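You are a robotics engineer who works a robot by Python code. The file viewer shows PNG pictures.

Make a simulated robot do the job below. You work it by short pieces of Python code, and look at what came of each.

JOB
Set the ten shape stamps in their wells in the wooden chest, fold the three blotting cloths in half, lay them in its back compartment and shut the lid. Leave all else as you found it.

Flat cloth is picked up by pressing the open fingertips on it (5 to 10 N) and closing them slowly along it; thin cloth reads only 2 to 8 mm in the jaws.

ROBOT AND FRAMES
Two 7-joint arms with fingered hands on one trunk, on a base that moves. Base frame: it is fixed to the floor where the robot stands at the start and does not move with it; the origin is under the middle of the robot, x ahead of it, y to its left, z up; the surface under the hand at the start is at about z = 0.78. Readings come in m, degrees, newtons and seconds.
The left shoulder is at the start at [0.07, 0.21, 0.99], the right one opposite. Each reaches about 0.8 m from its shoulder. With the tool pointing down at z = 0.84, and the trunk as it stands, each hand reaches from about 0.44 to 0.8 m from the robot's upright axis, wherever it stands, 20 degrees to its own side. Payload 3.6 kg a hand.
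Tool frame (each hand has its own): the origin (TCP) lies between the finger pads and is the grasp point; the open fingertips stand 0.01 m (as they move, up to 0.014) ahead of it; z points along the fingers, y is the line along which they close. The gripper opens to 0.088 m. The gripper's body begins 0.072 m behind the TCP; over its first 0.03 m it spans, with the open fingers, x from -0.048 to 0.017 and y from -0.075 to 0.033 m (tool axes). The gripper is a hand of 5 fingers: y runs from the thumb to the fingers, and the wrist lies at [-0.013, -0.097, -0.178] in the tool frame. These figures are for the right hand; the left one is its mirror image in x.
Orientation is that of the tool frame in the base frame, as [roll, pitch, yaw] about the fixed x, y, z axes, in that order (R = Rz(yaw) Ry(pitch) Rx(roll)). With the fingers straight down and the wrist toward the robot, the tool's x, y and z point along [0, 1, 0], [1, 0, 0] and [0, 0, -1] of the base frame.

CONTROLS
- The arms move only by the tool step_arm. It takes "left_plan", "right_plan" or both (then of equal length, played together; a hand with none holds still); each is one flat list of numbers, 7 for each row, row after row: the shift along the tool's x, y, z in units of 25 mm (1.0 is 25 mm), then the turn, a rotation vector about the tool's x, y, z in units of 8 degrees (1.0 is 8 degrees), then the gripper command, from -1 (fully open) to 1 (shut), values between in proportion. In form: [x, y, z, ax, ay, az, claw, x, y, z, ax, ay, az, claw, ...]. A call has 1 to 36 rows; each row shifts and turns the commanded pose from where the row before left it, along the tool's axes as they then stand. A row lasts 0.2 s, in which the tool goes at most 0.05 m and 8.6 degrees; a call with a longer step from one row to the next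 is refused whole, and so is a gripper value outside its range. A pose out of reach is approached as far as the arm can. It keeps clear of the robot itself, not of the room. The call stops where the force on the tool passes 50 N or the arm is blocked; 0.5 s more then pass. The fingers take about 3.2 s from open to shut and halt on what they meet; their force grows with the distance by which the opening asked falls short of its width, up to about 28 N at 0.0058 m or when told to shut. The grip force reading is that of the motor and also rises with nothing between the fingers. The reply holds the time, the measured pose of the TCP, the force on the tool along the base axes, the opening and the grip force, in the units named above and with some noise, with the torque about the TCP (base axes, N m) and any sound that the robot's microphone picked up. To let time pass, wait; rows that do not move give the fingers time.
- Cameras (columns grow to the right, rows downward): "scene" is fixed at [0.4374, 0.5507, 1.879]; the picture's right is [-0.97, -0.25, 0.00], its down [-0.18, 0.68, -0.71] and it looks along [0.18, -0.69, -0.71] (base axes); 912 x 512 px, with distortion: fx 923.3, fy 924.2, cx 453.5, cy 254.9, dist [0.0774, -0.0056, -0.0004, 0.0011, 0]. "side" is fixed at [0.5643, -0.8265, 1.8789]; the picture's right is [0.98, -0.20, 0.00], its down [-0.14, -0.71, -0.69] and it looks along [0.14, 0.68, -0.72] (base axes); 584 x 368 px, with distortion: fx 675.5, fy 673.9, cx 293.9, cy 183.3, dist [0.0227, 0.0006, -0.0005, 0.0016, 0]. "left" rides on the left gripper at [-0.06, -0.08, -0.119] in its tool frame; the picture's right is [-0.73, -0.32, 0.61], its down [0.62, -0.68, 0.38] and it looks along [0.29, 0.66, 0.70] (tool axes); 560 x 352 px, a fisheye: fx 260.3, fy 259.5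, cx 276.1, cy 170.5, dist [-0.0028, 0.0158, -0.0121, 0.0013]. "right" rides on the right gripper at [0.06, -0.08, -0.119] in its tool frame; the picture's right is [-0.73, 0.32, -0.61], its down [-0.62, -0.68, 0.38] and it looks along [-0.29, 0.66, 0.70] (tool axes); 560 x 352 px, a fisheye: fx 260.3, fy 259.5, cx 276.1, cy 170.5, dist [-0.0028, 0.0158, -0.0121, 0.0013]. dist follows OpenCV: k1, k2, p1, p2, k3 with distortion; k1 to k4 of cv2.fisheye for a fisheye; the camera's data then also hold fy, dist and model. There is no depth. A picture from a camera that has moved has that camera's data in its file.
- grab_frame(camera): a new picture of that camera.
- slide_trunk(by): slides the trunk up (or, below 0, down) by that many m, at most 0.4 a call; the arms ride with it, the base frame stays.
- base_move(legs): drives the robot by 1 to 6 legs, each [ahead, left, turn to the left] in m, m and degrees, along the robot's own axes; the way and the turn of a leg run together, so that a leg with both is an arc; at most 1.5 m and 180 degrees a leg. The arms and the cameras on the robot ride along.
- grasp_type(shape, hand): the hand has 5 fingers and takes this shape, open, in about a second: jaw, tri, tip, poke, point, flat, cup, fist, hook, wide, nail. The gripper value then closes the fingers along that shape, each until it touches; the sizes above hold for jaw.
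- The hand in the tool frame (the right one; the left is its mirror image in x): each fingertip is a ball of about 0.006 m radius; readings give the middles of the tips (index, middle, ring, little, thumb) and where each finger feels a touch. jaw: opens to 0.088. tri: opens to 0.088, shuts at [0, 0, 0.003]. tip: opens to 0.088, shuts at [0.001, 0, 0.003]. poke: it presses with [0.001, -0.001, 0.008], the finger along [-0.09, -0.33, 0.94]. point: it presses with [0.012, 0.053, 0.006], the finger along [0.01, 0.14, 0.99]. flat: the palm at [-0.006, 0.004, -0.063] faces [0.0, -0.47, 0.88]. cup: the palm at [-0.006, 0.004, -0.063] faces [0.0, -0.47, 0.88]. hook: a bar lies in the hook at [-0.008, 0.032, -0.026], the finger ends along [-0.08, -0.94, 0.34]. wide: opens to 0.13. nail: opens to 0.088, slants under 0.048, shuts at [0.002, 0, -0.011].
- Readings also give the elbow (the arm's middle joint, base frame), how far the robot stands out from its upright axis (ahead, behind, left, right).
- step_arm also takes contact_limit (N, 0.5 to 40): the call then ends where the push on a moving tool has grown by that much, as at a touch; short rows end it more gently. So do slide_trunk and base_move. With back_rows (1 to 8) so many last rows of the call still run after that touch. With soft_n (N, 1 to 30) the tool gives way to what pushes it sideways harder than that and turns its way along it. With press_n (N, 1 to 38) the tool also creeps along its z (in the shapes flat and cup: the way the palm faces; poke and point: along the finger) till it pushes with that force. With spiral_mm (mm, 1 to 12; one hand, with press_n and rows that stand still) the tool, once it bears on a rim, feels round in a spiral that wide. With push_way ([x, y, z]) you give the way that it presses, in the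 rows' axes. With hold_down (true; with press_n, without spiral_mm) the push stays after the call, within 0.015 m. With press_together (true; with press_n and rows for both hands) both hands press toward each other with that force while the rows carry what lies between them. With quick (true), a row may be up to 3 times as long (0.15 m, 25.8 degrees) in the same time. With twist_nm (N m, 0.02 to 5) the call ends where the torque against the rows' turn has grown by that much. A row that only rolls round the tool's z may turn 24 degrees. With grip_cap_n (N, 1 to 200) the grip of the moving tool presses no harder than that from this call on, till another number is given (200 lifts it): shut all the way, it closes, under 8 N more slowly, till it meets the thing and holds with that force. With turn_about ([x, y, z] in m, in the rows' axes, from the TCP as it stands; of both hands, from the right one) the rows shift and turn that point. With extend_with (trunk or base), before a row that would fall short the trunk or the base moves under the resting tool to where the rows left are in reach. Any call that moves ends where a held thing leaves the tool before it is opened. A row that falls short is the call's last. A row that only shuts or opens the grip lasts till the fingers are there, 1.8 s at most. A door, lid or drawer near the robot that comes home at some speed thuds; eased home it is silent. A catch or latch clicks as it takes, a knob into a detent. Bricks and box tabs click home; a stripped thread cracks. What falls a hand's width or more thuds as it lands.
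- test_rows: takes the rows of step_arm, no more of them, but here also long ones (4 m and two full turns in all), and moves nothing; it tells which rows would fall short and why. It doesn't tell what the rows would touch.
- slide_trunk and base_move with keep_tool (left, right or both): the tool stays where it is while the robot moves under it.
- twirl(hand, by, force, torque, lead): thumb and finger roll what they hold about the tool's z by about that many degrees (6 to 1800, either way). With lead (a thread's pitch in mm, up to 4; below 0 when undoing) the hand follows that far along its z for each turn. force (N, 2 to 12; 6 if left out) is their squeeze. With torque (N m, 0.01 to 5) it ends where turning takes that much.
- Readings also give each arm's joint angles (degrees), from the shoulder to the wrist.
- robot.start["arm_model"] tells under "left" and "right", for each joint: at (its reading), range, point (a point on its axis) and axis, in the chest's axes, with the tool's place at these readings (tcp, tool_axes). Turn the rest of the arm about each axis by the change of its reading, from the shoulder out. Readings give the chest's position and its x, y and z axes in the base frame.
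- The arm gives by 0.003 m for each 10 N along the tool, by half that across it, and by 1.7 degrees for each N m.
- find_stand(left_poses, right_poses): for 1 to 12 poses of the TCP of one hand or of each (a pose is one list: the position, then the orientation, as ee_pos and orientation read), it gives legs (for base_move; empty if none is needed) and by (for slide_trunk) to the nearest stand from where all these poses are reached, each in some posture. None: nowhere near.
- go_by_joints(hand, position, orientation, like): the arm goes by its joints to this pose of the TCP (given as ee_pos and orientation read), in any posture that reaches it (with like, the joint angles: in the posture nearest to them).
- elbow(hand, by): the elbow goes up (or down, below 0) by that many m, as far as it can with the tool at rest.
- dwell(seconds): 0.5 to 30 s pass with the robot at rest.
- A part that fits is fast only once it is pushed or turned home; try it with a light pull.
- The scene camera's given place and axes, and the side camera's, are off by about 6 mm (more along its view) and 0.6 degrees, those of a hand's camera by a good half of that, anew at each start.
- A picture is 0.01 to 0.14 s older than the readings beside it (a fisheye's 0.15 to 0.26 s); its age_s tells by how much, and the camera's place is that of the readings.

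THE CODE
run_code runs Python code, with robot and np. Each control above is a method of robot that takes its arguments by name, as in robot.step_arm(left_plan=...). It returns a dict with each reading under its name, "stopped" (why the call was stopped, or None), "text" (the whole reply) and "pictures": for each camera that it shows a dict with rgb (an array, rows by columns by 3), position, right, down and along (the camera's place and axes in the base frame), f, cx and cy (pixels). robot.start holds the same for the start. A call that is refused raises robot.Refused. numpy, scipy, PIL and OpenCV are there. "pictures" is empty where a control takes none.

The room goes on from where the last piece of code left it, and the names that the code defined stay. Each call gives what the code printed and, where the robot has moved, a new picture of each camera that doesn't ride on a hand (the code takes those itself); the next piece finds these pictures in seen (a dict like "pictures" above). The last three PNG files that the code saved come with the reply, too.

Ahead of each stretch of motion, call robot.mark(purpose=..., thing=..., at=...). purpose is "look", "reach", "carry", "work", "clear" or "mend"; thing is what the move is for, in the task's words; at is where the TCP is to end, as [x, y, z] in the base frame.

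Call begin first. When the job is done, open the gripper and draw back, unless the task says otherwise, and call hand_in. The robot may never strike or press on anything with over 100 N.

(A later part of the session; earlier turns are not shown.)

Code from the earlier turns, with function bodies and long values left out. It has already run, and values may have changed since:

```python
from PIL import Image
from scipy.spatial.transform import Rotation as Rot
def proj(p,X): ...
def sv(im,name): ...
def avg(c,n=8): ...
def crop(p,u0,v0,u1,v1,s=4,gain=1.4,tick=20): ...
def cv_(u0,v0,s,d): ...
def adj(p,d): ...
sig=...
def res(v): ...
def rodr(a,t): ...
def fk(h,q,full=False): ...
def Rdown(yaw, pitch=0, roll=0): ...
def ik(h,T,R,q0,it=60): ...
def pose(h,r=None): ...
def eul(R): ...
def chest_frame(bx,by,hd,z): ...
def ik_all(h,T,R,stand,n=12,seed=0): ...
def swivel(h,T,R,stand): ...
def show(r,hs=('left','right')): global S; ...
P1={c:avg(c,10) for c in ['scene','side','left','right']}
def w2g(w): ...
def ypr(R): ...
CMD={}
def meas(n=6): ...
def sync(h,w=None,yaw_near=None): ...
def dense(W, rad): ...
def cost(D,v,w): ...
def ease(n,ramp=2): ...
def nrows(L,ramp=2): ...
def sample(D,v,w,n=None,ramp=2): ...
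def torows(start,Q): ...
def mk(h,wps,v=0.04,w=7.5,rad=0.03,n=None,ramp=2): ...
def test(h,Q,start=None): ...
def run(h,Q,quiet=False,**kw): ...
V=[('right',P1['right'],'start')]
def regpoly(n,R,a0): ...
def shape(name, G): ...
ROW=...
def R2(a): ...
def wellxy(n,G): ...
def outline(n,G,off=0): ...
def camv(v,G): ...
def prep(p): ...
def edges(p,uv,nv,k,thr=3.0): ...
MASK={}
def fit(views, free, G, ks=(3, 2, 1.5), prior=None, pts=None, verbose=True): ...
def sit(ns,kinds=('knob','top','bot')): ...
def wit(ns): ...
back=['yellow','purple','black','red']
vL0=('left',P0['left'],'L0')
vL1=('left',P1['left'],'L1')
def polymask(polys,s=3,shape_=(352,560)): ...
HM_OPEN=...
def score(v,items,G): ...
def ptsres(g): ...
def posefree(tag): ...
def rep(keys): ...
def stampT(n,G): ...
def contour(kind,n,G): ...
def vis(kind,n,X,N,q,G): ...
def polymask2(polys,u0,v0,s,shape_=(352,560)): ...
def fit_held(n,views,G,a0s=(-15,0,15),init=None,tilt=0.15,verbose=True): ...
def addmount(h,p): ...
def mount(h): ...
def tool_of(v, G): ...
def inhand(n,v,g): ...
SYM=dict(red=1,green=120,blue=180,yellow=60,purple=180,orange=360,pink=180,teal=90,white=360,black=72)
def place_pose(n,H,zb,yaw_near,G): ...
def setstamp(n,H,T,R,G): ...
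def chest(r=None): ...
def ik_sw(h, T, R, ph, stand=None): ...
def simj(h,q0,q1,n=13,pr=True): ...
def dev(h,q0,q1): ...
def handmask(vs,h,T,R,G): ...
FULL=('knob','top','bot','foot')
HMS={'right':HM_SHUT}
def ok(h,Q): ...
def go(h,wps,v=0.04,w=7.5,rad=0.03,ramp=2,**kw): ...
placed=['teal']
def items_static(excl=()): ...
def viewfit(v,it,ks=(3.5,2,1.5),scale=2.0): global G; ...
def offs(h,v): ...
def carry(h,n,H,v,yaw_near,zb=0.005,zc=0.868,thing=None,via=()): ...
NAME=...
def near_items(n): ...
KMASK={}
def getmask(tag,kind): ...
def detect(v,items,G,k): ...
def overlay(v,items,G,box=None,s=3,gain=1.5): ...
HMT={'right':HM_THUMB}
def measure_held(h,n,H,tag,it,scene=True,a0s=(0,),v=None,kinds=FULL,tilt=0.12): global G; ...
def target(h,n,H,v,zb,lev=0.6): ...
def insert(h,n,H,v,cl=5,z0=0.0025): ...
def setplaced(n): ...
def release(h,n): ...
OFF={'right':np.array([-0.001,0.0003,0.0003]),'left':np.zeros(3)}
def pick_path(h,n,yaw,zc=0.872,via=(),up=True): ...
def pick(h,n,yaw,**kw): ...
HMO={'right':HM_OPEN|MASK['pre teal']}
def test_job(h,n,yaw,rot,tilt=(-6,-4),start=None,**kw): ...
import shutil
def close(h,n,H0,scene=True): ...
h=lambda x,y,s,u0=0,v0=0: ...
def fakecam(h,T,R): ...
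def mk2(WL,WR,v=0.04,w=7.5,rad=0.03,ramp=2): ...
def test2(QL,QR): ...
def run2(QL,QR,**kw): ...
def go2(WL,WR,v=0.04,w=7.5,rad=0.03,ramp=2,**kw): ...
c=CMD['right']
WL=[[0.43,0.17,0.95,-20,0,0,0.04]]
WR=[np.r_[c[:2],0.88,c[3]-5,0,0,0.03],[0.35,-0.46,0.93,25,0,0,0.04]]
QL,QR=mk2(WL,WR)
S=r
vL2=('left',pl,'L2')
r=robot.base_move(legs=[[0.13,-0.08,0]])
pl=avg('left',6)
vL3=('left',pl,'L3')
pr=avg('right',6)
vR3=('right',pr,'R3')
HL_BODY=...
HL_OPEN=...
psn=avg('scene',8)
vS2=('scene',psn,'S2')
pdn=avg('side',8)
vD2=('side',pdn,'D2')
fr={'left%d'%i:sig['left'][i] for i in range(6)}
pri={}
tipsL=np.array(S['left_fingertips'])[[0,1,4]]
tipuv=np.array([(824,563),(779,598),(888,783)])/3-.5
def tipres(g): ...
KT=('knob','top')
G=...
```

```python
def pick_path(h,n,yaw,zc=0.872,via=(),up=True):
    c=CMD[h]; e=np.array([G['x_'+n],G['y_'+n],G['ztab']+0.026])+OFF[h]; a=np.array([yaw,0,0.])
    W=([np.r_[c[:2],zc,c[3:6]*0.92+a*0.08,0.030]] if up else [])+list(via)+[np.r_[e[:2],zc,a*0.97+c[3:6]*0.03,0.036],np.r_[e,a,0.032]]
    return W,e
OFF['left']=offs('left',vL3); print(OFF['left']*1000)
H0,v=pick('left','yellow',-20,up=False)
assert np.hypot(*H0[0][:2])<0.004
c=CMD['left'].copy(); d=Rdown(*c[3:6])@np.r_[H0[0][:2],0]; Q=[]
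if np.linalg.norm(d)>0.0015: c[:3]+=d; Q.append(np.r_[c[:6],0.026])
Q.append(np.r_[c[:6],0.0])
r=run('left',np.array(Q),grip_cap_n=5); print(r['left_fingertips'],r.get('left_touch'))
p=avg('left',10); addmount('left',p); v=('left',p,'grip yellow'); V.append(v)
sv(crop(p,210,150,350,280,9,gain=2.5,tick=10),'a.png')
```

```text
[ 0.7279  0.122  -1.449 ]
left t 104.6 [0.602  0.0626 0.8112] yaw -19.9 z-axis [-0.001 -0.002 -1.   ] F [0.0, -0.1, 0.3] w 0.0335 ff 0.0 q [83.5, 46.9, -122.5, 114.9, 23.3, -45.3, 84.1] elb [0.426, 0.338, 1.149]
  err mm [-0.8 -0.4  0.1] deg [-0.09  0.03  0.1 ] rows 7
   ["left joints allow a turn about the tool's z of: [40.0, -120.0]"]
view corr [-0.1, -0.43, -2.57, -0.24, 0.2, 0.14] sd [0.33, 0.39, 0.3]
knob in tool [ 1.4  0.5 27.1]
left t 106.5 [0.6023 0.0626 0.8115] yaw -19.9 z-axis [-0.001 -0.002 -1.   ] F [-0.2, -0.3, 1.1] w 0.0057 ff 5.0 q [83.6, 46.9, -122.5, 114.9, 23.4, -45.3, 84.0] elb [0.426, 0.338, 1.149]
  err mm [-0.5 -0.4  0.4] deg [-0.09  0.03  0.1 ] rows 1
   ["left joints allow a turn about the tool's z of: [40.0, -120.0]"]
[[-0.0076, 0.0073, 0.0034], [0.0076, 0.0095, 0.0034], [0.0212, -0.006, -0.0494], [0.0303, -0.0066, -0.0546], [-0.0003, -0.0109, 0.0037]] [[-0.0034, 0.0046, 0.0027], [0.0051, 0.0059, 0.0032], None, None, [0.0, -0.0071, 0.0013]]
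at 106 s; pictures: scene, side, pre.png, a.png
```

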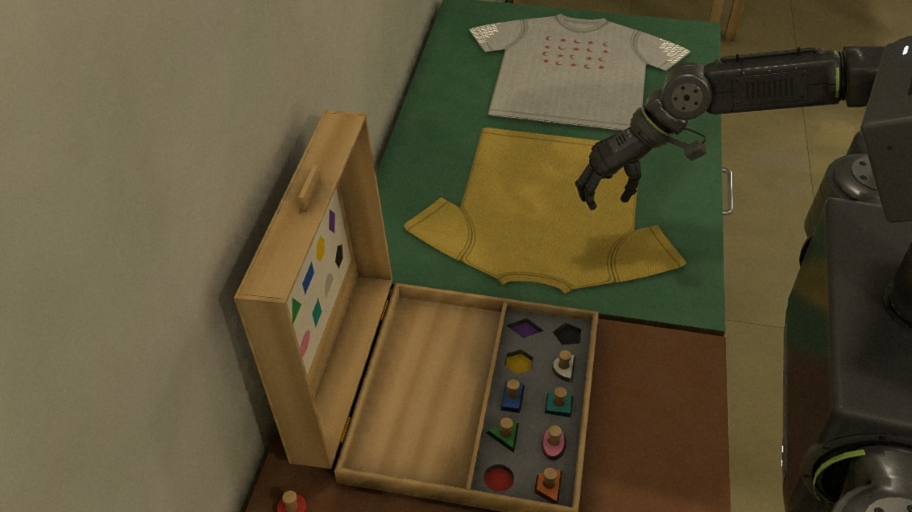

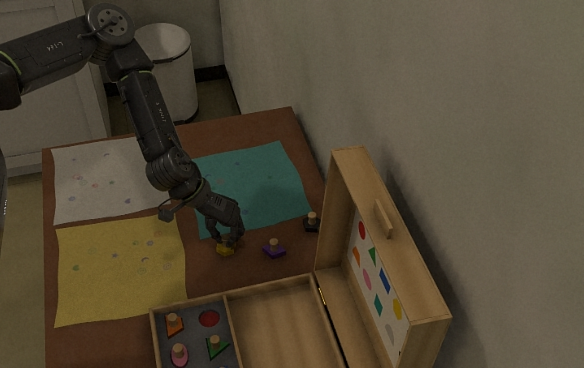

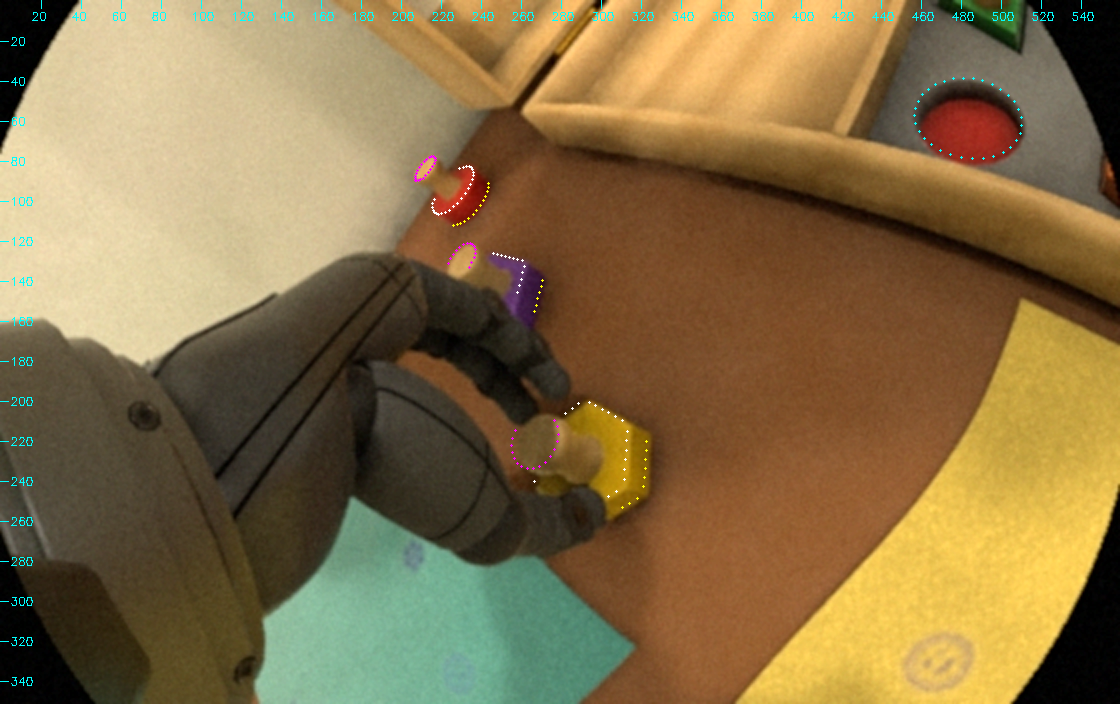

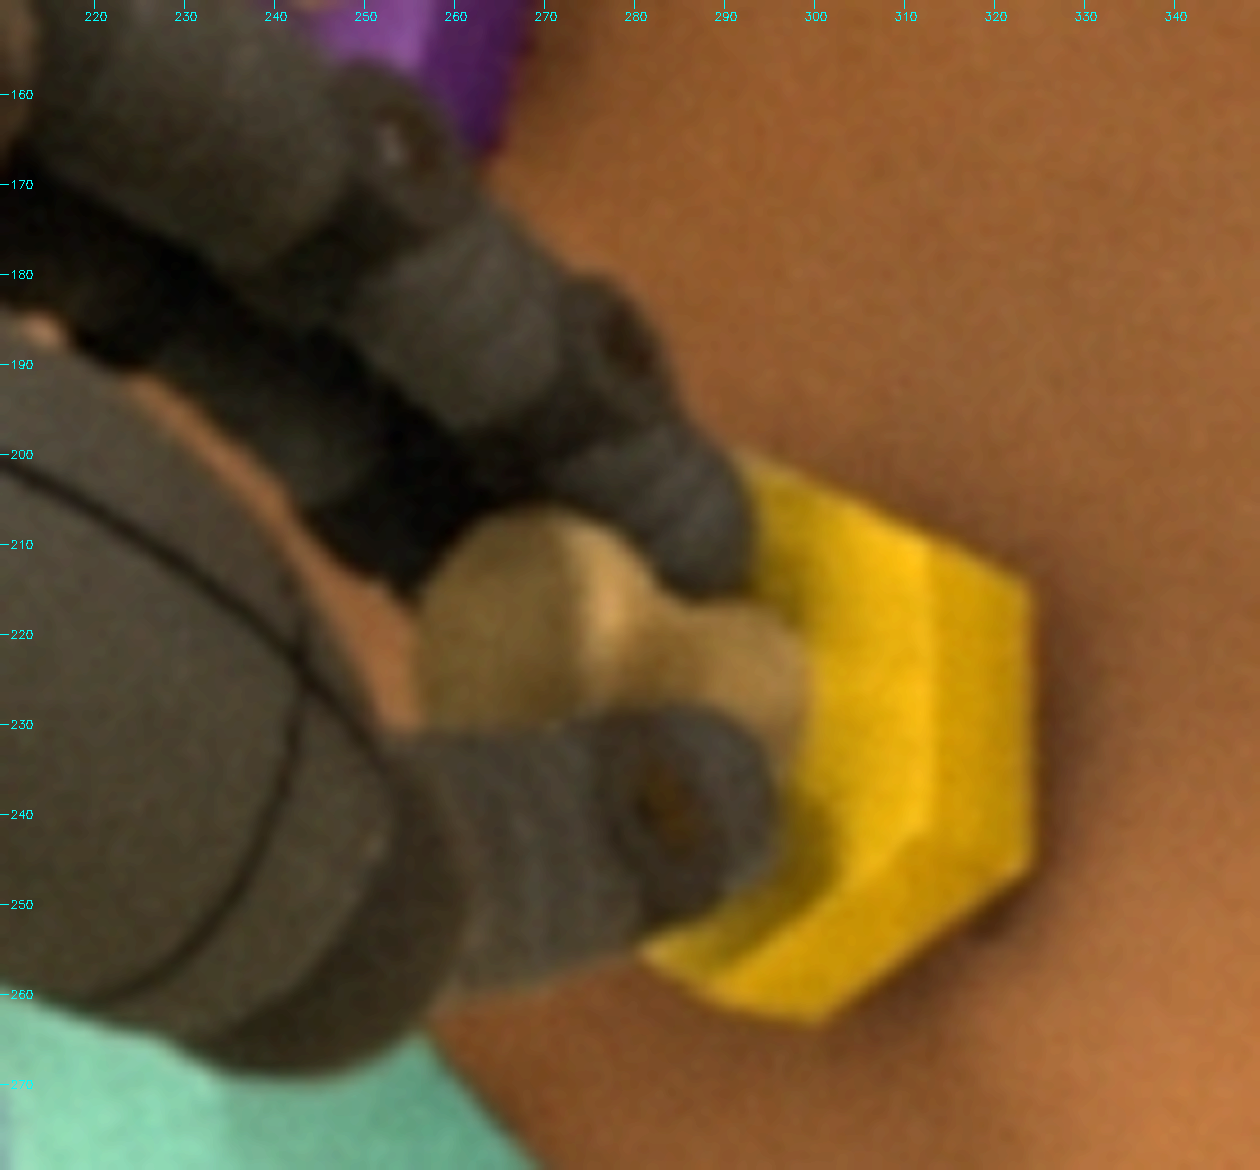

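```python
HMT['left']=HL_BODY|polymask2([[(0,310),(150,400),(300,560),(400,715),(600,700),(720,690),(790,770),(790,870),(660,960),(440,1040),(300,1100),(0,1030)]],210,150,9)
HMS['left']=HMT['left']|polymask2([[(0,0),(400,30),(500,170),(640,260),(700,390),(775,490),(770,590),(690,615),(620,540),(540,490),(450,520),(420,610),(0,320)]],210,150,9)
def measure_held(h,n,H,tag,it,scene=True,a0s=(0,),v=None,kinds=FULL,tilt=0.12):
    global G
    if v is None:
        p=avg(h,10); addmount(h,p); v=(h,p,tag); V.append(v)
    MASK[v[2]]=HMS[h]; KMASK.pop(v[2],None)
    if it: viewfit(v,it)
    KMASK[v[2]]=HMT[h]
    T,R=tool_of(v,G); views=[(v,sit([n],kinds))]
    for cam in (['scene'] if scene is True else (scene or [])):
        vs=(cam,avg(cam,6),cam+tag)
        if cam=='right':
            for i in range(6): G['%s|%d'%(vs[2],i)]=G['R3|%d'%i]
        MASK[vs[2]]=handmask(vs,h,T,R,G)
        if cam=='right':
            MASK[vs[2]]|=HM_OPEN; viewfit(vs,near_items(n),ks=(2,1.5))
        views.append((vs,sit([n],[k for k in kinds if k in('top','bot','knob')])))
    g=fit_held(n,views,G,a0s=a0s,init=setstamp(n,H,T,R,G),tilt=tilt)
    H2=inhand(n,v,g); dyaw=np.degrees(Rot.from_matrix(H2[1]@H[1].T).as_rotvec())
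    print('in hand',(H2[0]*1000).round(1),'lean',np.degrees(H2[1][:2,2]).round(1),'change',dyaw.round(1),' to well mm',((stampT(n,g)[0][:2]-wellxy(n,g))*1000).round(2),'yaw %.1f'%((np.degrees(g['a_'+n]-g['tyaw'])+SYM[n]/2)%SYM[n]-SYM[n]/2),'over tray %.1f'%((stampT(n,g)[0][2]-g['ztray'])*1000))
    c=proj(camv(v,g),stampT(n,g)[0]).astype(int); ims=[overlay(v,sit([n],kinds)+wit([n]),g,(c[0]-52,c[1]-54,c[0]+53,c[1]+51),6,2.2)]
    for vs,its in views[1:]:
        c=proj(camv(vs,g),stampT(n,g)[0]).astype(int); Hh,W=vs[1]['rgb'].shape[:2]; c=np.clip(c,[30,40],[W-30,Hh-30])
        ims.append(overlay(vs,its+wit([n]),g,(c[0]-30,c[1]-40,c[0]+30,c[1]+30),9,2.2))
    sv(np.hstack(ims),'held.png')
    return H2,v,g
def near_items(n):
    return wit([m for m in ROW if m not in placed and m!=n])+sit([m for m in placed],KT)+sit([m for m in ROW if m not in placed and m!=n])
Hi=(np.array([0,-0.002,0.026]),Rot.from_euler('x',4,degrees=True).as_matrix()@H0[1])
H,v,g=measure_held('left','yellow',Hi,'grip yellow',near_items('yellow'),a0s=(-10,0,10),scene=['side'],v=v); shutil.copy('held.png','grip.png')
r=carry('left','yellow',H,v,-56,zc=0.872); print(r['left_fingertips'],r.get('left_touch'))
H,v,g=measure_held('left','yellow',H,'low yellow',near_items('yellow'),a0s=(-10,0,10),scene=['right','scene'])
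```

```text
view corr [-0.91, -0.79, -1.88, -0.15, 0.01, 0.1] sd [0.4, 0.41, 0.25]
yellow score 68.5 x_yellow 600.02±0.32, y_yellow 62.05±0.28, dz_yellow 1.87±0.49, a_yellow -17.32±1.24, rx_yellow -1.44±0.74, ry_yellow 2.96±0.79
in hand [-0.6 -1.9 25.3] lean [2.2 2.5] change [-1.8 -2.1 -3.7]  to well mm [ 39.21 363.63] yaw -21.2 over tray -10.5
to [  0.5614  -0.302    0.828  -58.6459  -2.4643   2.1627]
left t 110.7 [ 0.5609 -0.3023  0.828 ] yaw -58.6 z-axis [ 0.056 -0.019 -0.998] F [0.2, 0.0, 0.7] w 0.0062 ff 4.9 q [71.4, -5.8, -105.0, 80.4, 41.8, -44.9, 48.3] elb [0.486, 0.072, 1.088]
  err mm [-0.5 -0.3  0. ] deg [-0.1  -0.1   0.14] rows 18
   ["left joints allow a turn about the tool's z of: [20.0, -60.0]"]
[[-0.0071, 0.0074, 0.0032], [0.0076, 0.0095, 0.0034], [0.021, -0.0043, -0.0546], [0.0309, -0.0058, -0.0581], [-0.0003, -0.0109, 0.0037]] [[-0.0043, 0.0047, 0.0031], [0.0046, 0.006, 0.0037], None, None, [-0.0001, -0.007, 0.0006]]
view corr [-0.96, -0.93, -2.81, 0.08, 0.02, 0.01] sd [0.29, 0.26, 0.15]
view corr [-0.43, -0.12, -0.28, -0.08, 0.18, -0.02] sd [0.53, 0.48, 0.56]
yellow score 67.0 x_yellow 558.59±0.33, y_yellow -301.32±0.36, dz_yellow 18.18±0.30, a_yellow -55.68±1.48, rx_yellow -1.19±0.92, ry_yellow 5.75±0.92
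in hand [-1.9 -2.4 25.9] lean [7.7 4.5] change [ 2.1 -5.5 -0.4]  to well mm [-2.22  0.26] yaw 0.5 over tray 5.8
at 111 s; pictures: scene, side, grip.png, held.png
```

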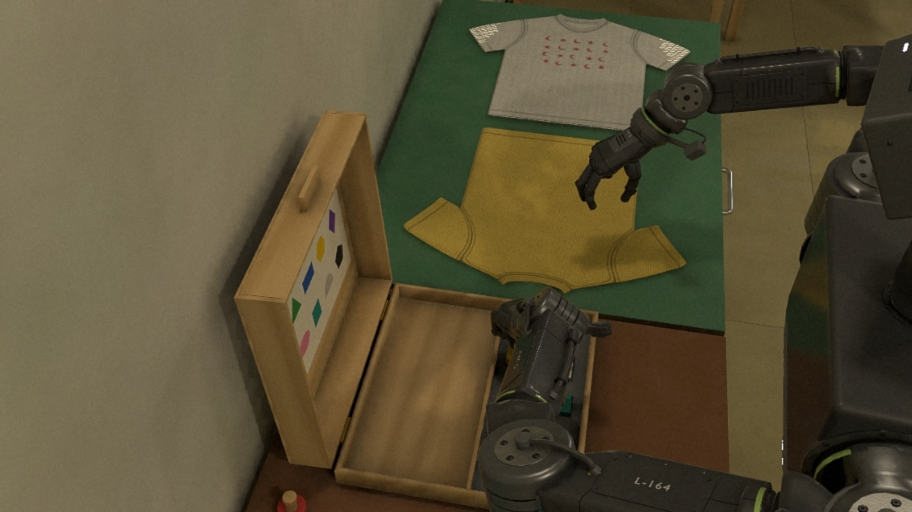

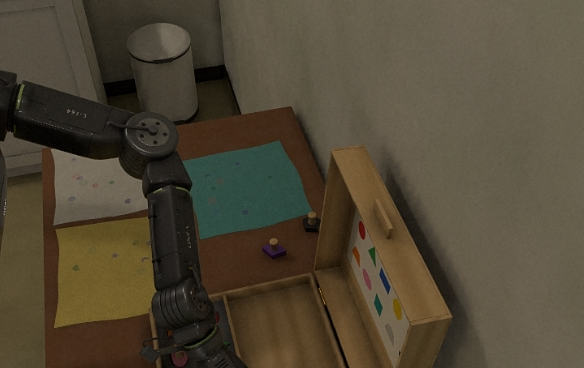

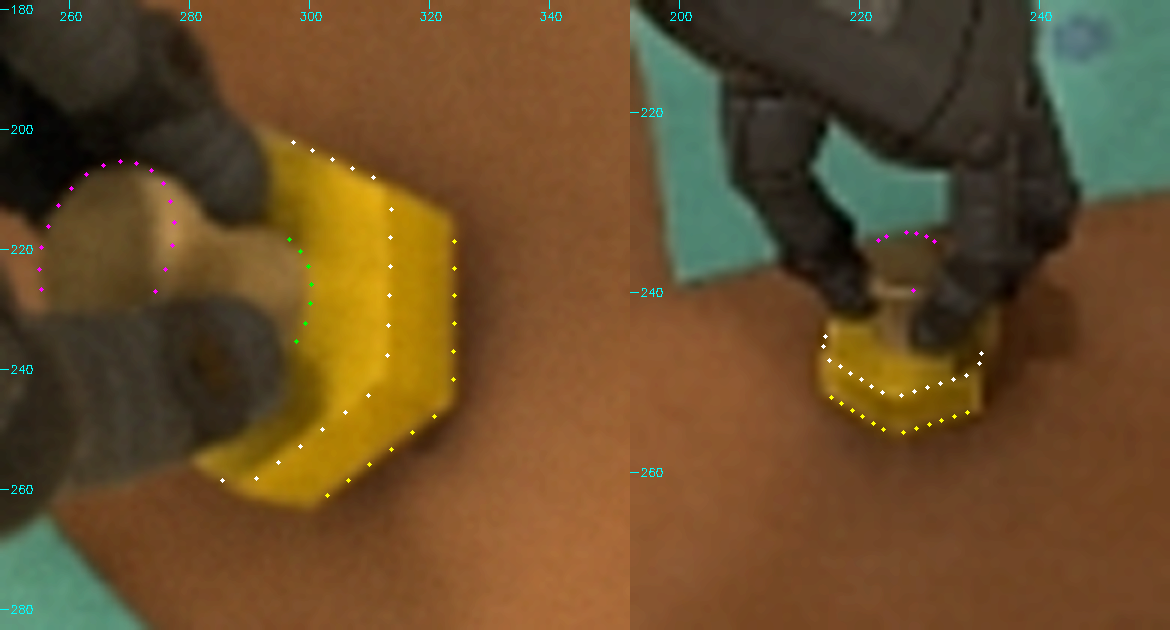

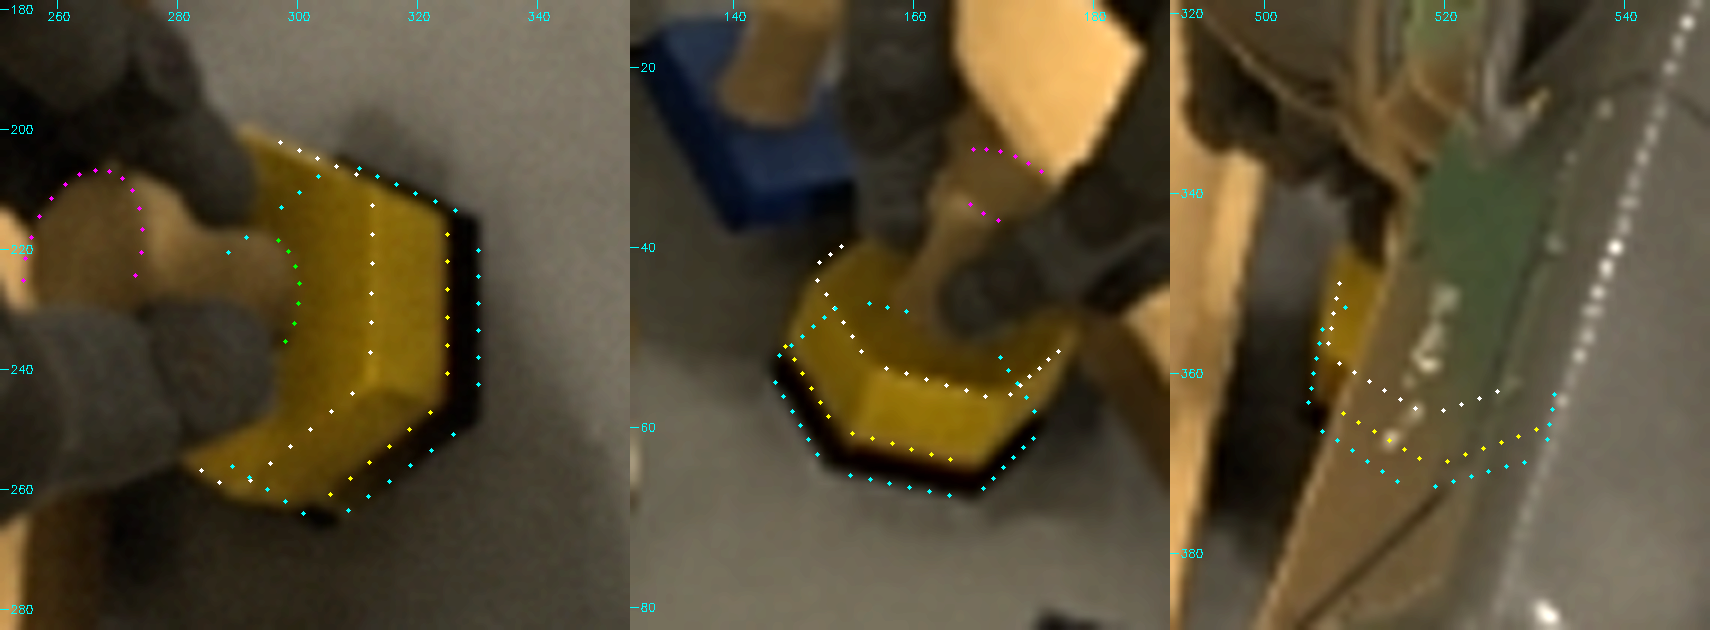

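```python
Hg=H
H,v,g=measure_held('left','yellow',(np.array([-0.0006,-0.0019,0.0253]),Rot.from_rotvec(np.radians([-1,2.7,0])).as_matrix()@H[1]),'low yellow',[],a0s=(-4,0,4),scene=['right'],v=v)
Image.open('held.png').resize((1755,945),Image.BICUBIC).save('held.png')
```

```text
view corr [-0.41, -0.1, -0.29, -0.08, 0.18, -0.02] sd [0.53, 0.48, 0.56]
yellow score 62.2 x_yellow 558.15±0.36, y_yellow -301.48±0.34, dz_yellow 18.30±0.29, a_yellow -56.26±1.37, rx_yellow -1.73±0.83, ry_yellow 7.07±0.99
in hand [-2.4 -2.5 25.7] lean [9.1 4.7] change [ 1.2 -4.1  0.5]  to well mm [-2.66  0.1 ] yaw -0.1 over tray 5.9
at 111 s; pictures: held.png
```

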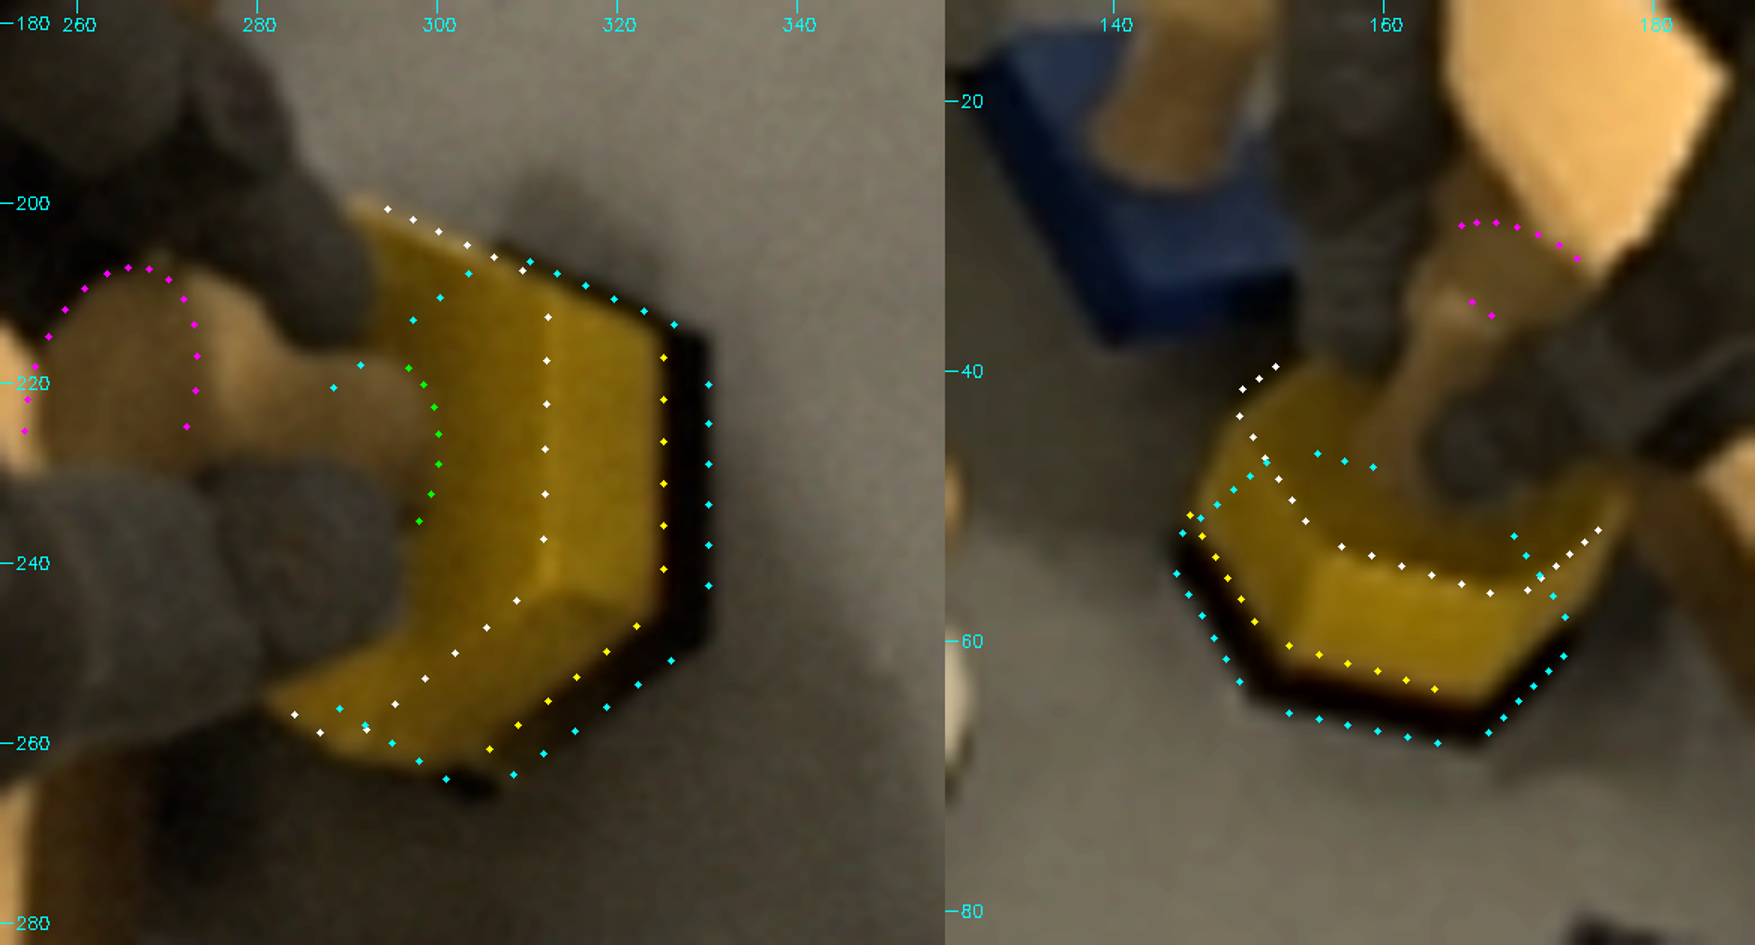

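```python
vis0=vis
def vis(kind,n,X,N,q,G):
    ok=vis0(kind,n,X,N,q,G)
    if kind=='knob' and G.get('_held')==n:
        d=q['position']-X; ok&=(np.sum(d*N,1)/np.linalg.norm(d,axis=1))<0.05
    return ok
G['_held']='yellow'
Hg=(np.array([-0.0006,-0.0019,0.0253]),Rot.from_rotvec(np.radians([-2.1,5.5,0.4])).as_matrix()@Hg[1])
print(np.degrees(Hg[1][:2,2]))
H,v,g=measure_held('left','yellow',Hg,'low yellow',[],a0s=(-4,0,4),scene=['right'],v=v,tilt=0.04)
Image.open('held.png').resize((1755,945),Image.BICUBIC).save('held.png')
```

```text
[2.2126 2.4244]
view corr [-0.44, -0.12, -0.25, -0.08, 0.18, -0.02] sd [0.53, 0.48, 0.57]
yellow score 55.4 x_yellow 559.26±0.34, y_yellow -301.35±0.31, dz_yellow 18.63±0.32, a_yellow -57.91±1.36, rx_yellow -0.66±0.80, ry_yellow 1.62±0.99
in hand [-1.4 -2.  25.5] lean [3.9 2.8] change [ 0.3 -1.8  1.9]  to well mm [-1.55  0.22] yaw -1.8 over tray 6.3
at 111 s; pictures: held.png
```

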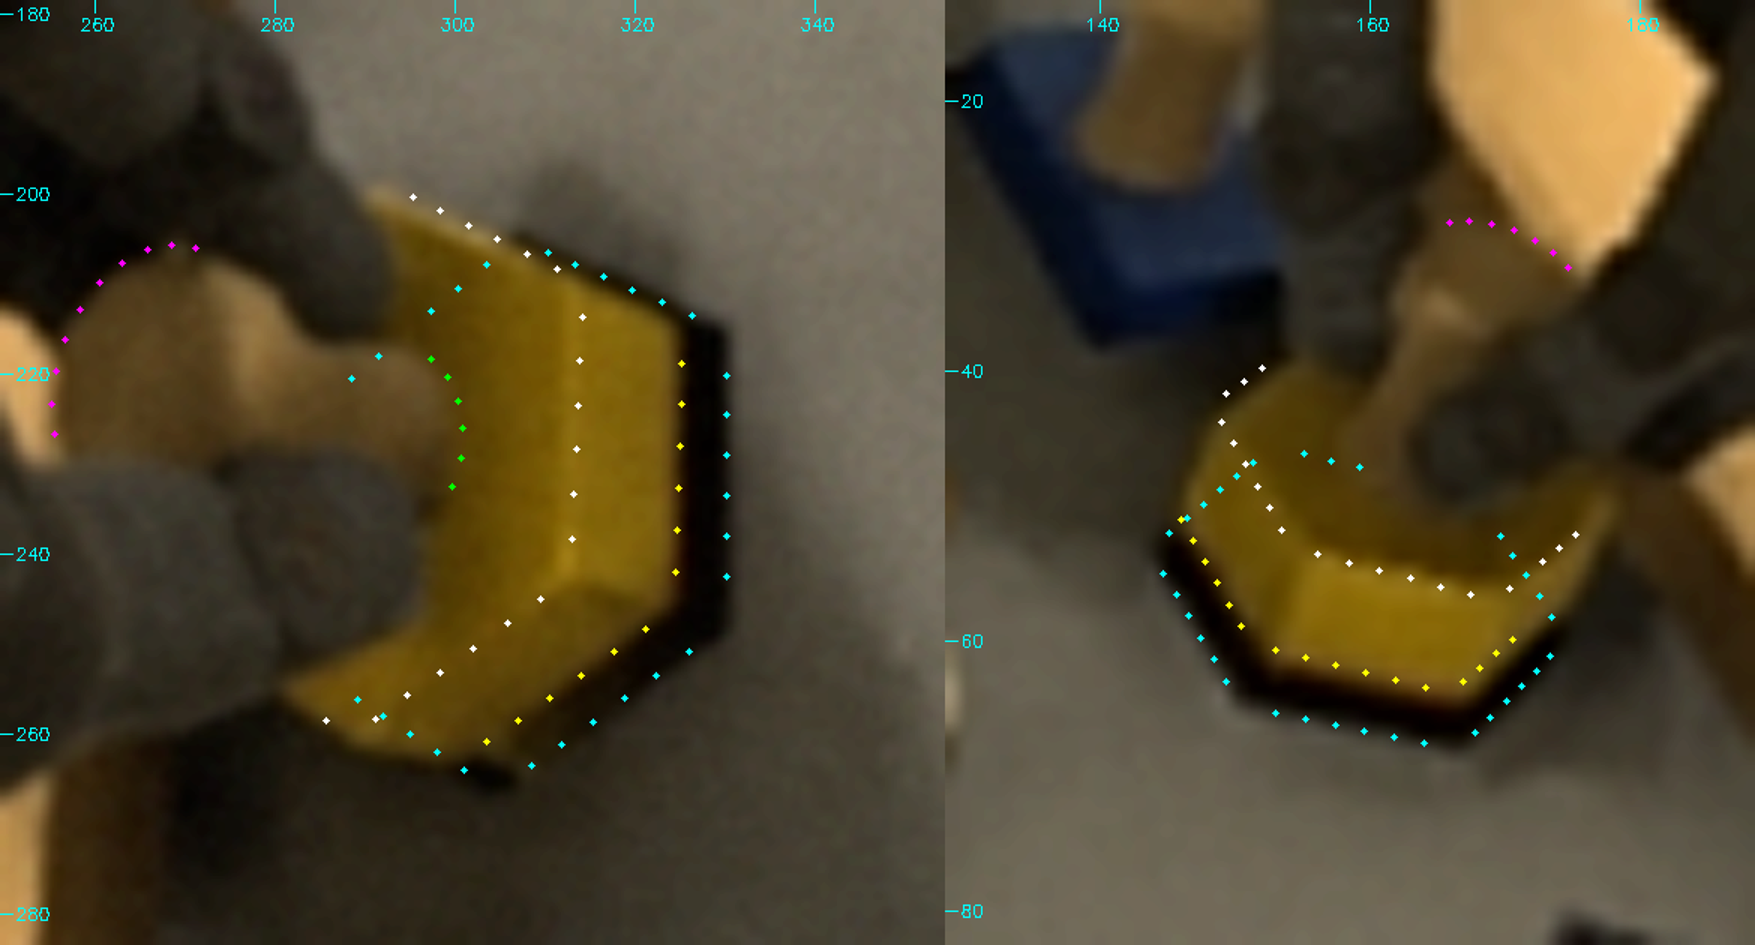

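```python
def hscore(views,g):
    sc=0
    for vv,it in views:
        for kind,nn,idx,uv,nv in detect(vv,it,g,1.5):
            e=np.sum((proj(camv(vv,g),contour(kind,nn,g)[0][idx])-uv)*nv,1); sc+=np.exp(-e*e/0.5).sum()
    return sc
def fit_held(n,views,G,a0s=(-15,0,15),init=None,tilt=0.15,verbose=True):
    best=None; G=dict(G); G['_held']=n
    fr={'x_'+n:0.004,'y_'+n:0.004,'dz_'+n:0.003,'a_'+n:0.5,'rx_'+n:tilt,'ry_'+n:tilt}
    pr=dict(G); pr.update(init or {})
    for da in a0s:
        g=dict(pr); g['a_'+n]+=np.radians(da)
        g,sd=fit(views,fr,g,ks=(5,3,2,1.5),prior=pr,verbose=False); sc=hscore(views,g)
        if best is None or sc>best[0]: best=(sc,g,sd)
    g0=best[1]; u=stampT(n,g0)[0]-camv(views[0][0],g0)['position']; u/=np.linalg.norm(u)
    for s_ in(-0.0025,-0.0012,0.0012,0.0025):
        g=dict(g0); g['x_'+n]+=s_*u[0]; g['y_'+n]+=s_*u[1]; g['dz_'+n]+=s_*u[2]
        g,sd=fit(views,fr,g,ks=(1.5,1.2),prior=pr,verbose=False); sc=hscore(views,g)
        if sc>best[0]: best=(sc,g,sd)
    sc,g,sd=best
    if verbose: print(n,'score %.1f'%sc,', '.join('%s %.2f±%.2f'%((k,np.degrees(g[k]),np.degrees(sd[k])) if k[0] in 'ar' else (k,g[k]*1000,sd[k]*1000)) for k in fr))
    return g
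G.pop('_held')
H,v,g=measure_held('left','yellow',Hg,'low yellow',[],a0s=(0,),scene=['right'],v=v,tilt=0.05)
Image.open('held.png').resize((1755,945),Image.BICUBIC).save('held.png')
```

```text
view corr [-0.45, -0.15, -0.27, -0.07, 0.18, -0.02] sd [0.53, 0.48, 0.56]
yellow score 58.9 x_yellow 558.52±0.40, y_yellow -301.39±0.39, dz_yellow 18.17±0.30, a_yellow -55.51±1.54, rx_yellow -1.37±1.00, ry_yellow 6.20±1.17
in hand [-2.  -2.4 25.9] lean [8.2 4.6] change [ 2.2 -6.  -0.6]  to well mm [-2.29  0.19] yaw 0.6 over tray 5.8
at 111 s; pictures: held.png
```

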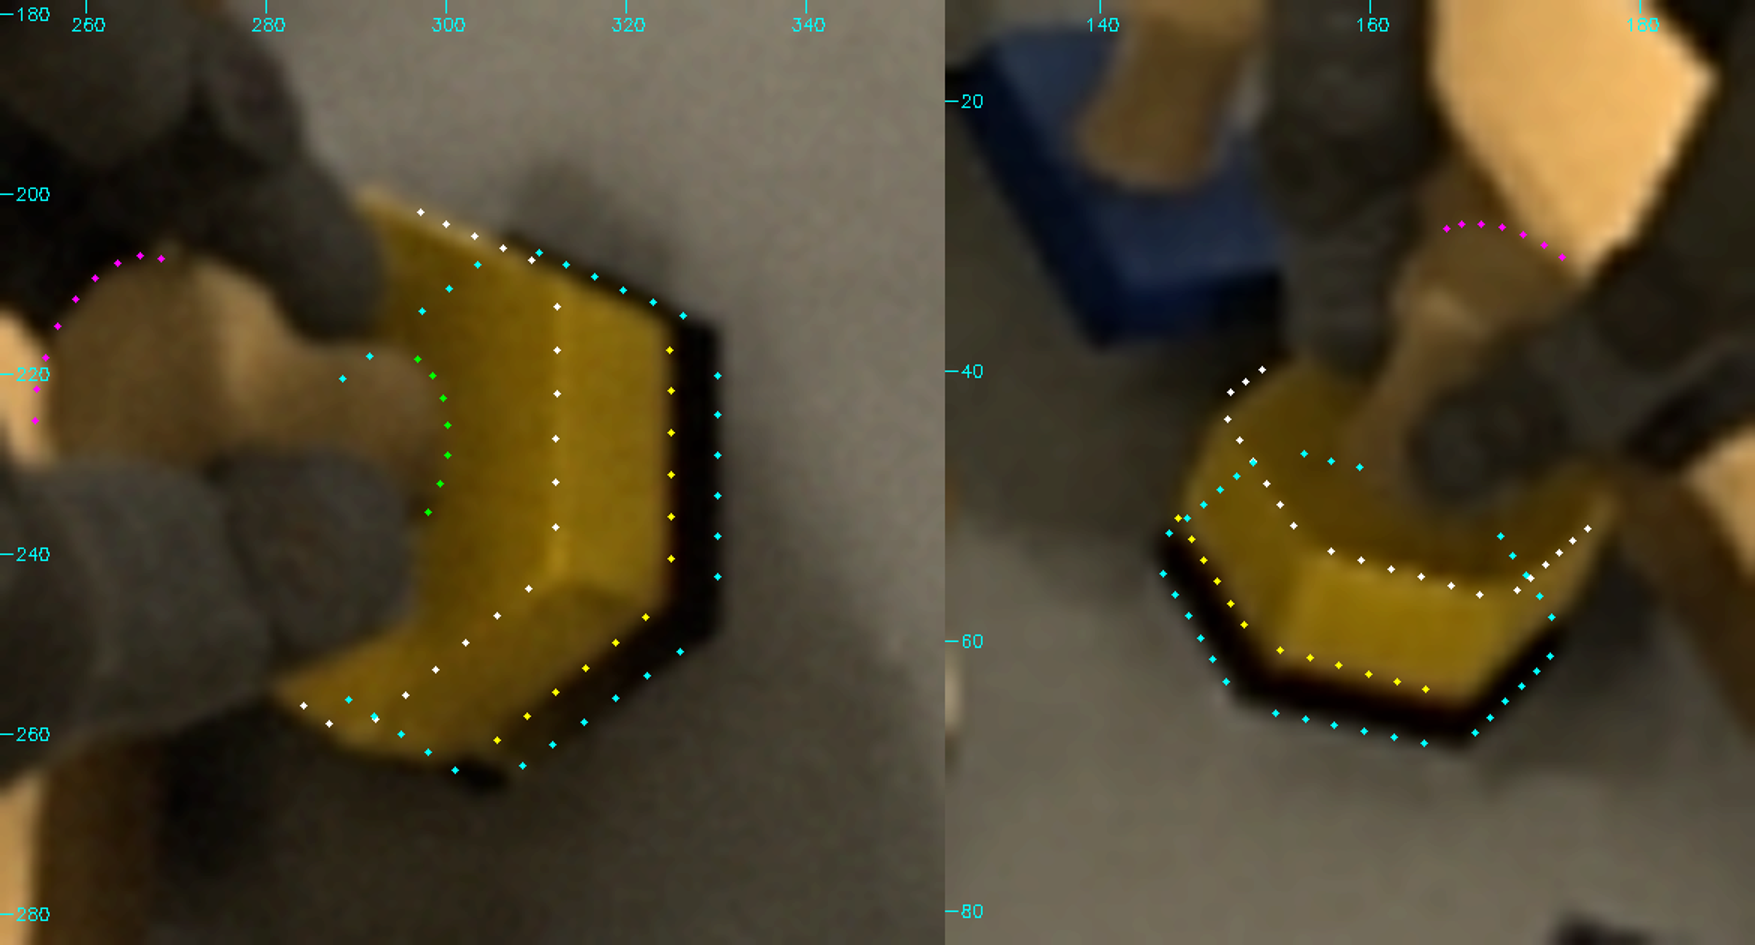

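```python
def down(h,t1,depth,cl=5):
    Q=np.array([t1-[0,0,depth*f,0,0,0,0] for f in (0.22,0.45,0.68,0.86,1.0)])
    if not ok(h,Q): raise RuntimeError
    r=run(h,Q,contact_limit=cl)
    if r['stopped']: sync(h,0.0)
    return r
r=down('left',CMD['left']+[0.0016,-0.0001,0,0,0,0,0],0.0053+0.0072)
H,v,g=measure_held('left','yellow',Hg,'in yellow',near_items('yellow'),kinds=('knob','top','foot'),scene=['right'],tilt=0.05)
```

```text
left t 112.3 [ 0.5616 -0.3032  0.8163] yaw -58.6 z-axis [ 0.056 -0.021 -0.998] F [-1.2, -0.4, 2.4] w 0.0059 ff 5.8 q [63.5, -5.0, -97.7, 78.5, 38.1, -48.0, 40.5] elb [0.472, 0.075, 1.052]
  err mm [-1.4 -1.1  0.8] deg [-0.23 -0.07  0.14] rows 5
   ["left joints allow a turn about the tool's z of: [70.0, -50.0]"]
view corr [-1.2, -0.71, -2.66, 0.06, 0.04, 0.01] sd [0.27, 0.24, 0.14]
view corr [-0.39, -0.08, -0.32, -0.07, 0.15, -0.07] sd [0.53, 0.48, 0.57]
yellow score 50.6 x_yellow 561.26±0.59, y_yellow -302.17±0.38, dz_yellow 7.67±0.37, a_yellow -57.25±1.37, rx_yellow -1.55±0.95, ry_yellow -0.78±1.68
in hand [-0.6 -1.3 24.9] lean [2.3 0.9] change [-1.6 -0.1  1.3]  to well mm [ 0.45 -0.59] yaw -1.1 over tray -4.7
at 112 s; pictures: scene, side, held.png
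```

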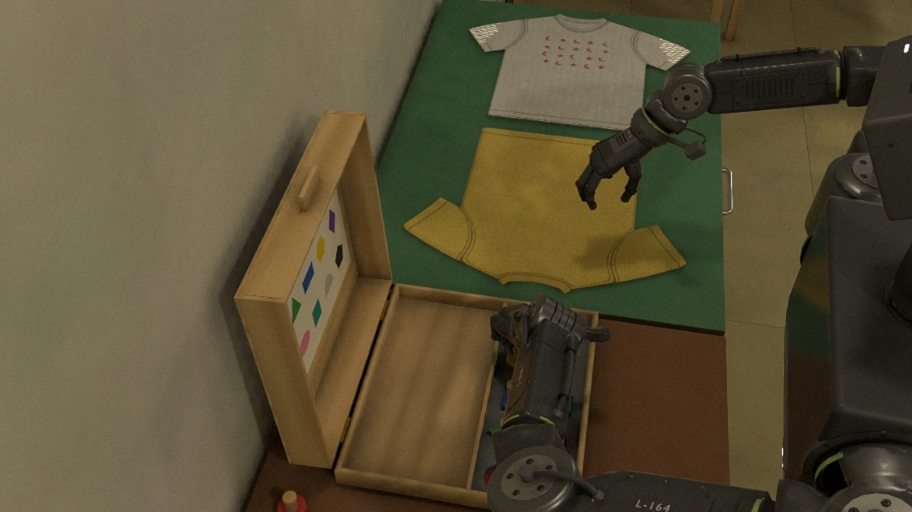

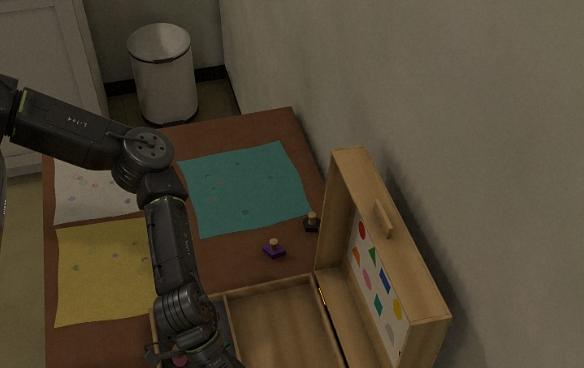

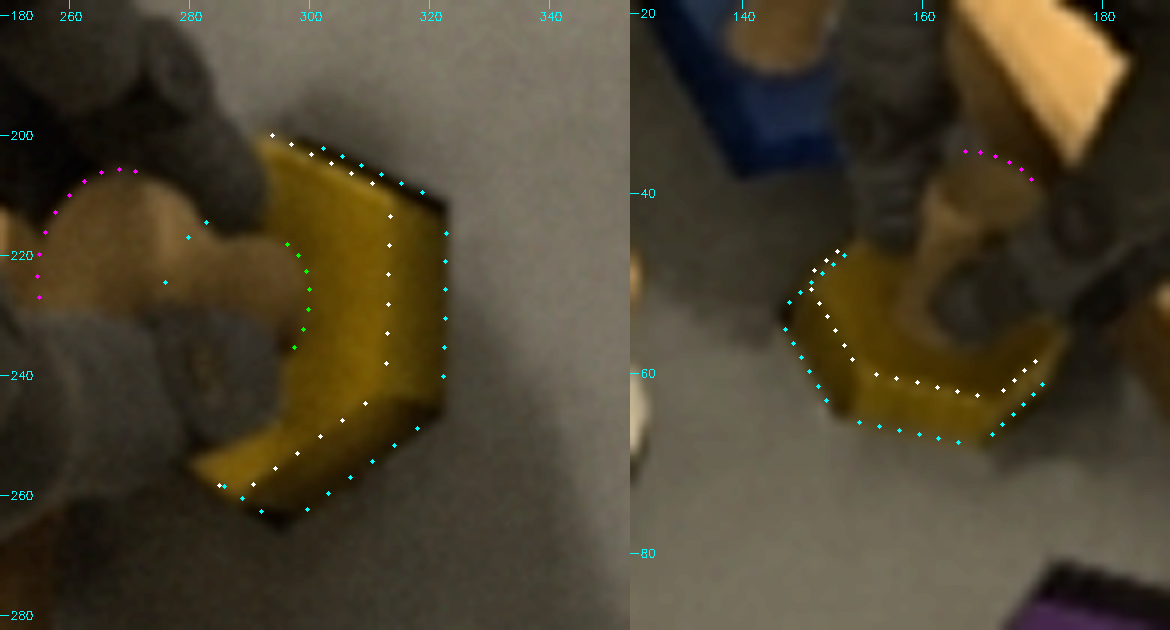

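```python
for yaw in (-65,-55,-45): print('purple',yaw,test_job('left','purple',yaw,27,tilt=(-3,3)))
release('left','yellow')
def close(h,n,H0,scene=True):
    c=CMD[h].copy(); d=Rdown(*c[3:6])@np.r_[H0[0][:2],0]; Q=[]
    if np.linalg.norm(d)>0.002: c[:3]+=d*0.8; Q.append(np.r_[c[:6],0.026])
    Q.append(np.r_[c[:6],0.0])
    r=run(h,np.array(Q),grip_cap_n=5); print(r[h+'_fingertips'],r.get(h+'_touch'))
    Hi=(np.array([0,-0.002,0.0255]),Rot.from_euler('x',3,degrees=True).as_matrix()@H0[1])
    out=measure_held(h,n,Hi,'grip '+n,near_items(n),a0s=(-10,0,10),scene=scene,tilt=0.08); shutil.copy('held.png','grip.png')
    return out
H0,v=pick('left','purple',-60)
assert np.hypot(*H0[0][:2])<0.004
H,v,g=close('left','purple',H0,scene=['side']); Hg=H
assert S['left_finger_force']>3.5
r=carry('left','purple',H,v,-33,zc=0.872); print(r['left_fingertips'],r.get('left_touch'))
H,v,g=measure_held('left','purple',H,'low purple',near_items('purple'),a0s=(-8,0,8),scene=['right'],tilt=0.05)
Image.open('held.png').resize((1755,945),Image.BICUBIC).save('held.png')
```

```text
purple -65 11+12 left hand would fall short: row 23 (row 23: the arm would meet the robot's body; short by 0.017 m and 0.0 degrees; the last pose is in reach with the trunk moved by -0.05 m; with extend_with the robot looks for a place from which 
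purple -55 11+12 left hand would fall short: row 23 (row 23: the arm would meet the robot's body; short by 0.043 m and 1.0 degrees; no clear posture reaches the last pose from here; it does with the base -0.071 m ahead and -0.071 to the left; it d
purple -45 11+12 left hand would fall short: row 22, 23 (row 22: joint 2 at its end (1 is at the shoulder); short by 0.01 m and 1.0 degrees; no clear posture reaches the last pose from here; it does with the base -0.071 m ahead and -0.071 to the l
left t 114.0 [ 0.562  -0.3029  0.8156] yaw -58.6 z-axis [ 0.056 -0.021 -0.998] F [0.1, -0.2, 0.6] w 0.0238 ff 0.1 q [63.5, -5.0, -97.8, 78.5, 38.0, -48.0, 40.6] elb [0.472, 0.076, 1.052]
  err mm [-1.  -0.8  0.1] deg [-0.23 -0.07  0.14] rows 1
   ["left joints allow a turn about the tool's z of: [70.0, -50.0]"]
left t 117.8 [0.6964 0.0334 0.8112] yaw -60.0 z-axis [ 0.002  0.001 -1.   ] F [0.4, 0.0, 0.7] w 0.0305 ff 0.1 q [63.1, 37.8, -85.2, 79.5, 86.3, -39.8, -25.4] elb [0.436, 0.296, 1.076]
  err mm [-0.5 -0.5  0.1] deg [ 0.05 -0.09 -0.  ] rows 16
   ["left joints allow a turn about the tool's z of: [60.0, -160.0]"]
view corr [-0.45, -1.27, -2.03, -0.01, 0.25, -0.22] sd [0.31, 0.37, 0.26]
knob in tool [ 0.1 -0.8 27.1]
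left t 119.6 [0.6965 0.0331 0.8113] yaw -60.0 z-axis [ 0.003  0.002 -1.   ] F [0.1, -0.3, 0.6] w 0.0065 ff 4.2 q [63.1, 37.8, -85.2, 79.6, 86.2, -39.7, -25.3] elb [0.436, 0.296, 1.076]
  err mm [-0.4 -0.8  0.2] deg [ 0.1  -0.17 -0.  ] rows 1
   ["left joints allow a turn about the tool's z of: [60.0, -160.0]"]
[[-0.0077, 0.0074, 0.0031], [0.0074, 0.0084, 0.0038], [0.0215, -0.006, -0.051], [0.0297, -0.007, -0.0556], [-0.0005, -0.012, 0.002]] [[-0.0038, 0.0035, 0.0039], [0.0045, 0.0056, 0.0038], None, None, [0.0012, -0.0073, 0.0012]]
view corr [-0.62, -0.32, -0.45, -0.05, 0.13, -0.08] sd [0.46, 0.48, 0.3]
purple score 60.0 x_purple 697.32±0.35, y_purple 34.03±0.23, dz_purple -0.80±0.52, a_purple -19.60±0.68, rx_purple 0.05±0.70, ry_purple 2.20±0.98
in hand [ 0.7 -1.  26.5] lean [2.2 1.2] change [-1.8 -1.6 -3.9]  to well mm [132.1  401.07] yaw -23.5 over tray -13.2
to [  0.5645  -0.3681   0.8298 -36.5693  -1.2322   2.1845]
left hand would fall short: row 17, 18, 19 (row 17: the arm would meet the robot's body; short by 0.005 m and 0.0 degrees; the last pose is in reach with the trunk moved by -0.05 m; with extend_with the robot looks for a place from which the rows are in reach)
left fingertips at the last pose, as now bent (base frame): [[0.565, -0.378, 0.828], [0.575, -0.368, 0.827], [0.569, -0.349, 0.882], [0.573, -0.341, 0.888], [0.554, -0.361, 0.828]]
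Traceback (most recent call last):
  File "code59", line 16, in <module>
    r=carry('left','purple',H,v,-33,zc=0.872); print(r['left_fingertips'],r.get('left_touch'))
  File "code31", line 8, in carry
    return go(h,[np.r_[c[:2],zc,a0,0]]+list(via)+[np.r_[tp[:2],zc,a1,0],np.r_[tp,0]],v=0.03,w=7,rad=0.025)
  File "code24", line 8, in go
    if not ok(h,Q): raise RuntimeError('not in reach')
                    ^^^^^^^^^^^^^^^^^^^^^^^^^^^^^^^^^^
RuntimeError: not in reach
at 120 s; pictures: scene, side, pre.png, held.png, grip.png
```

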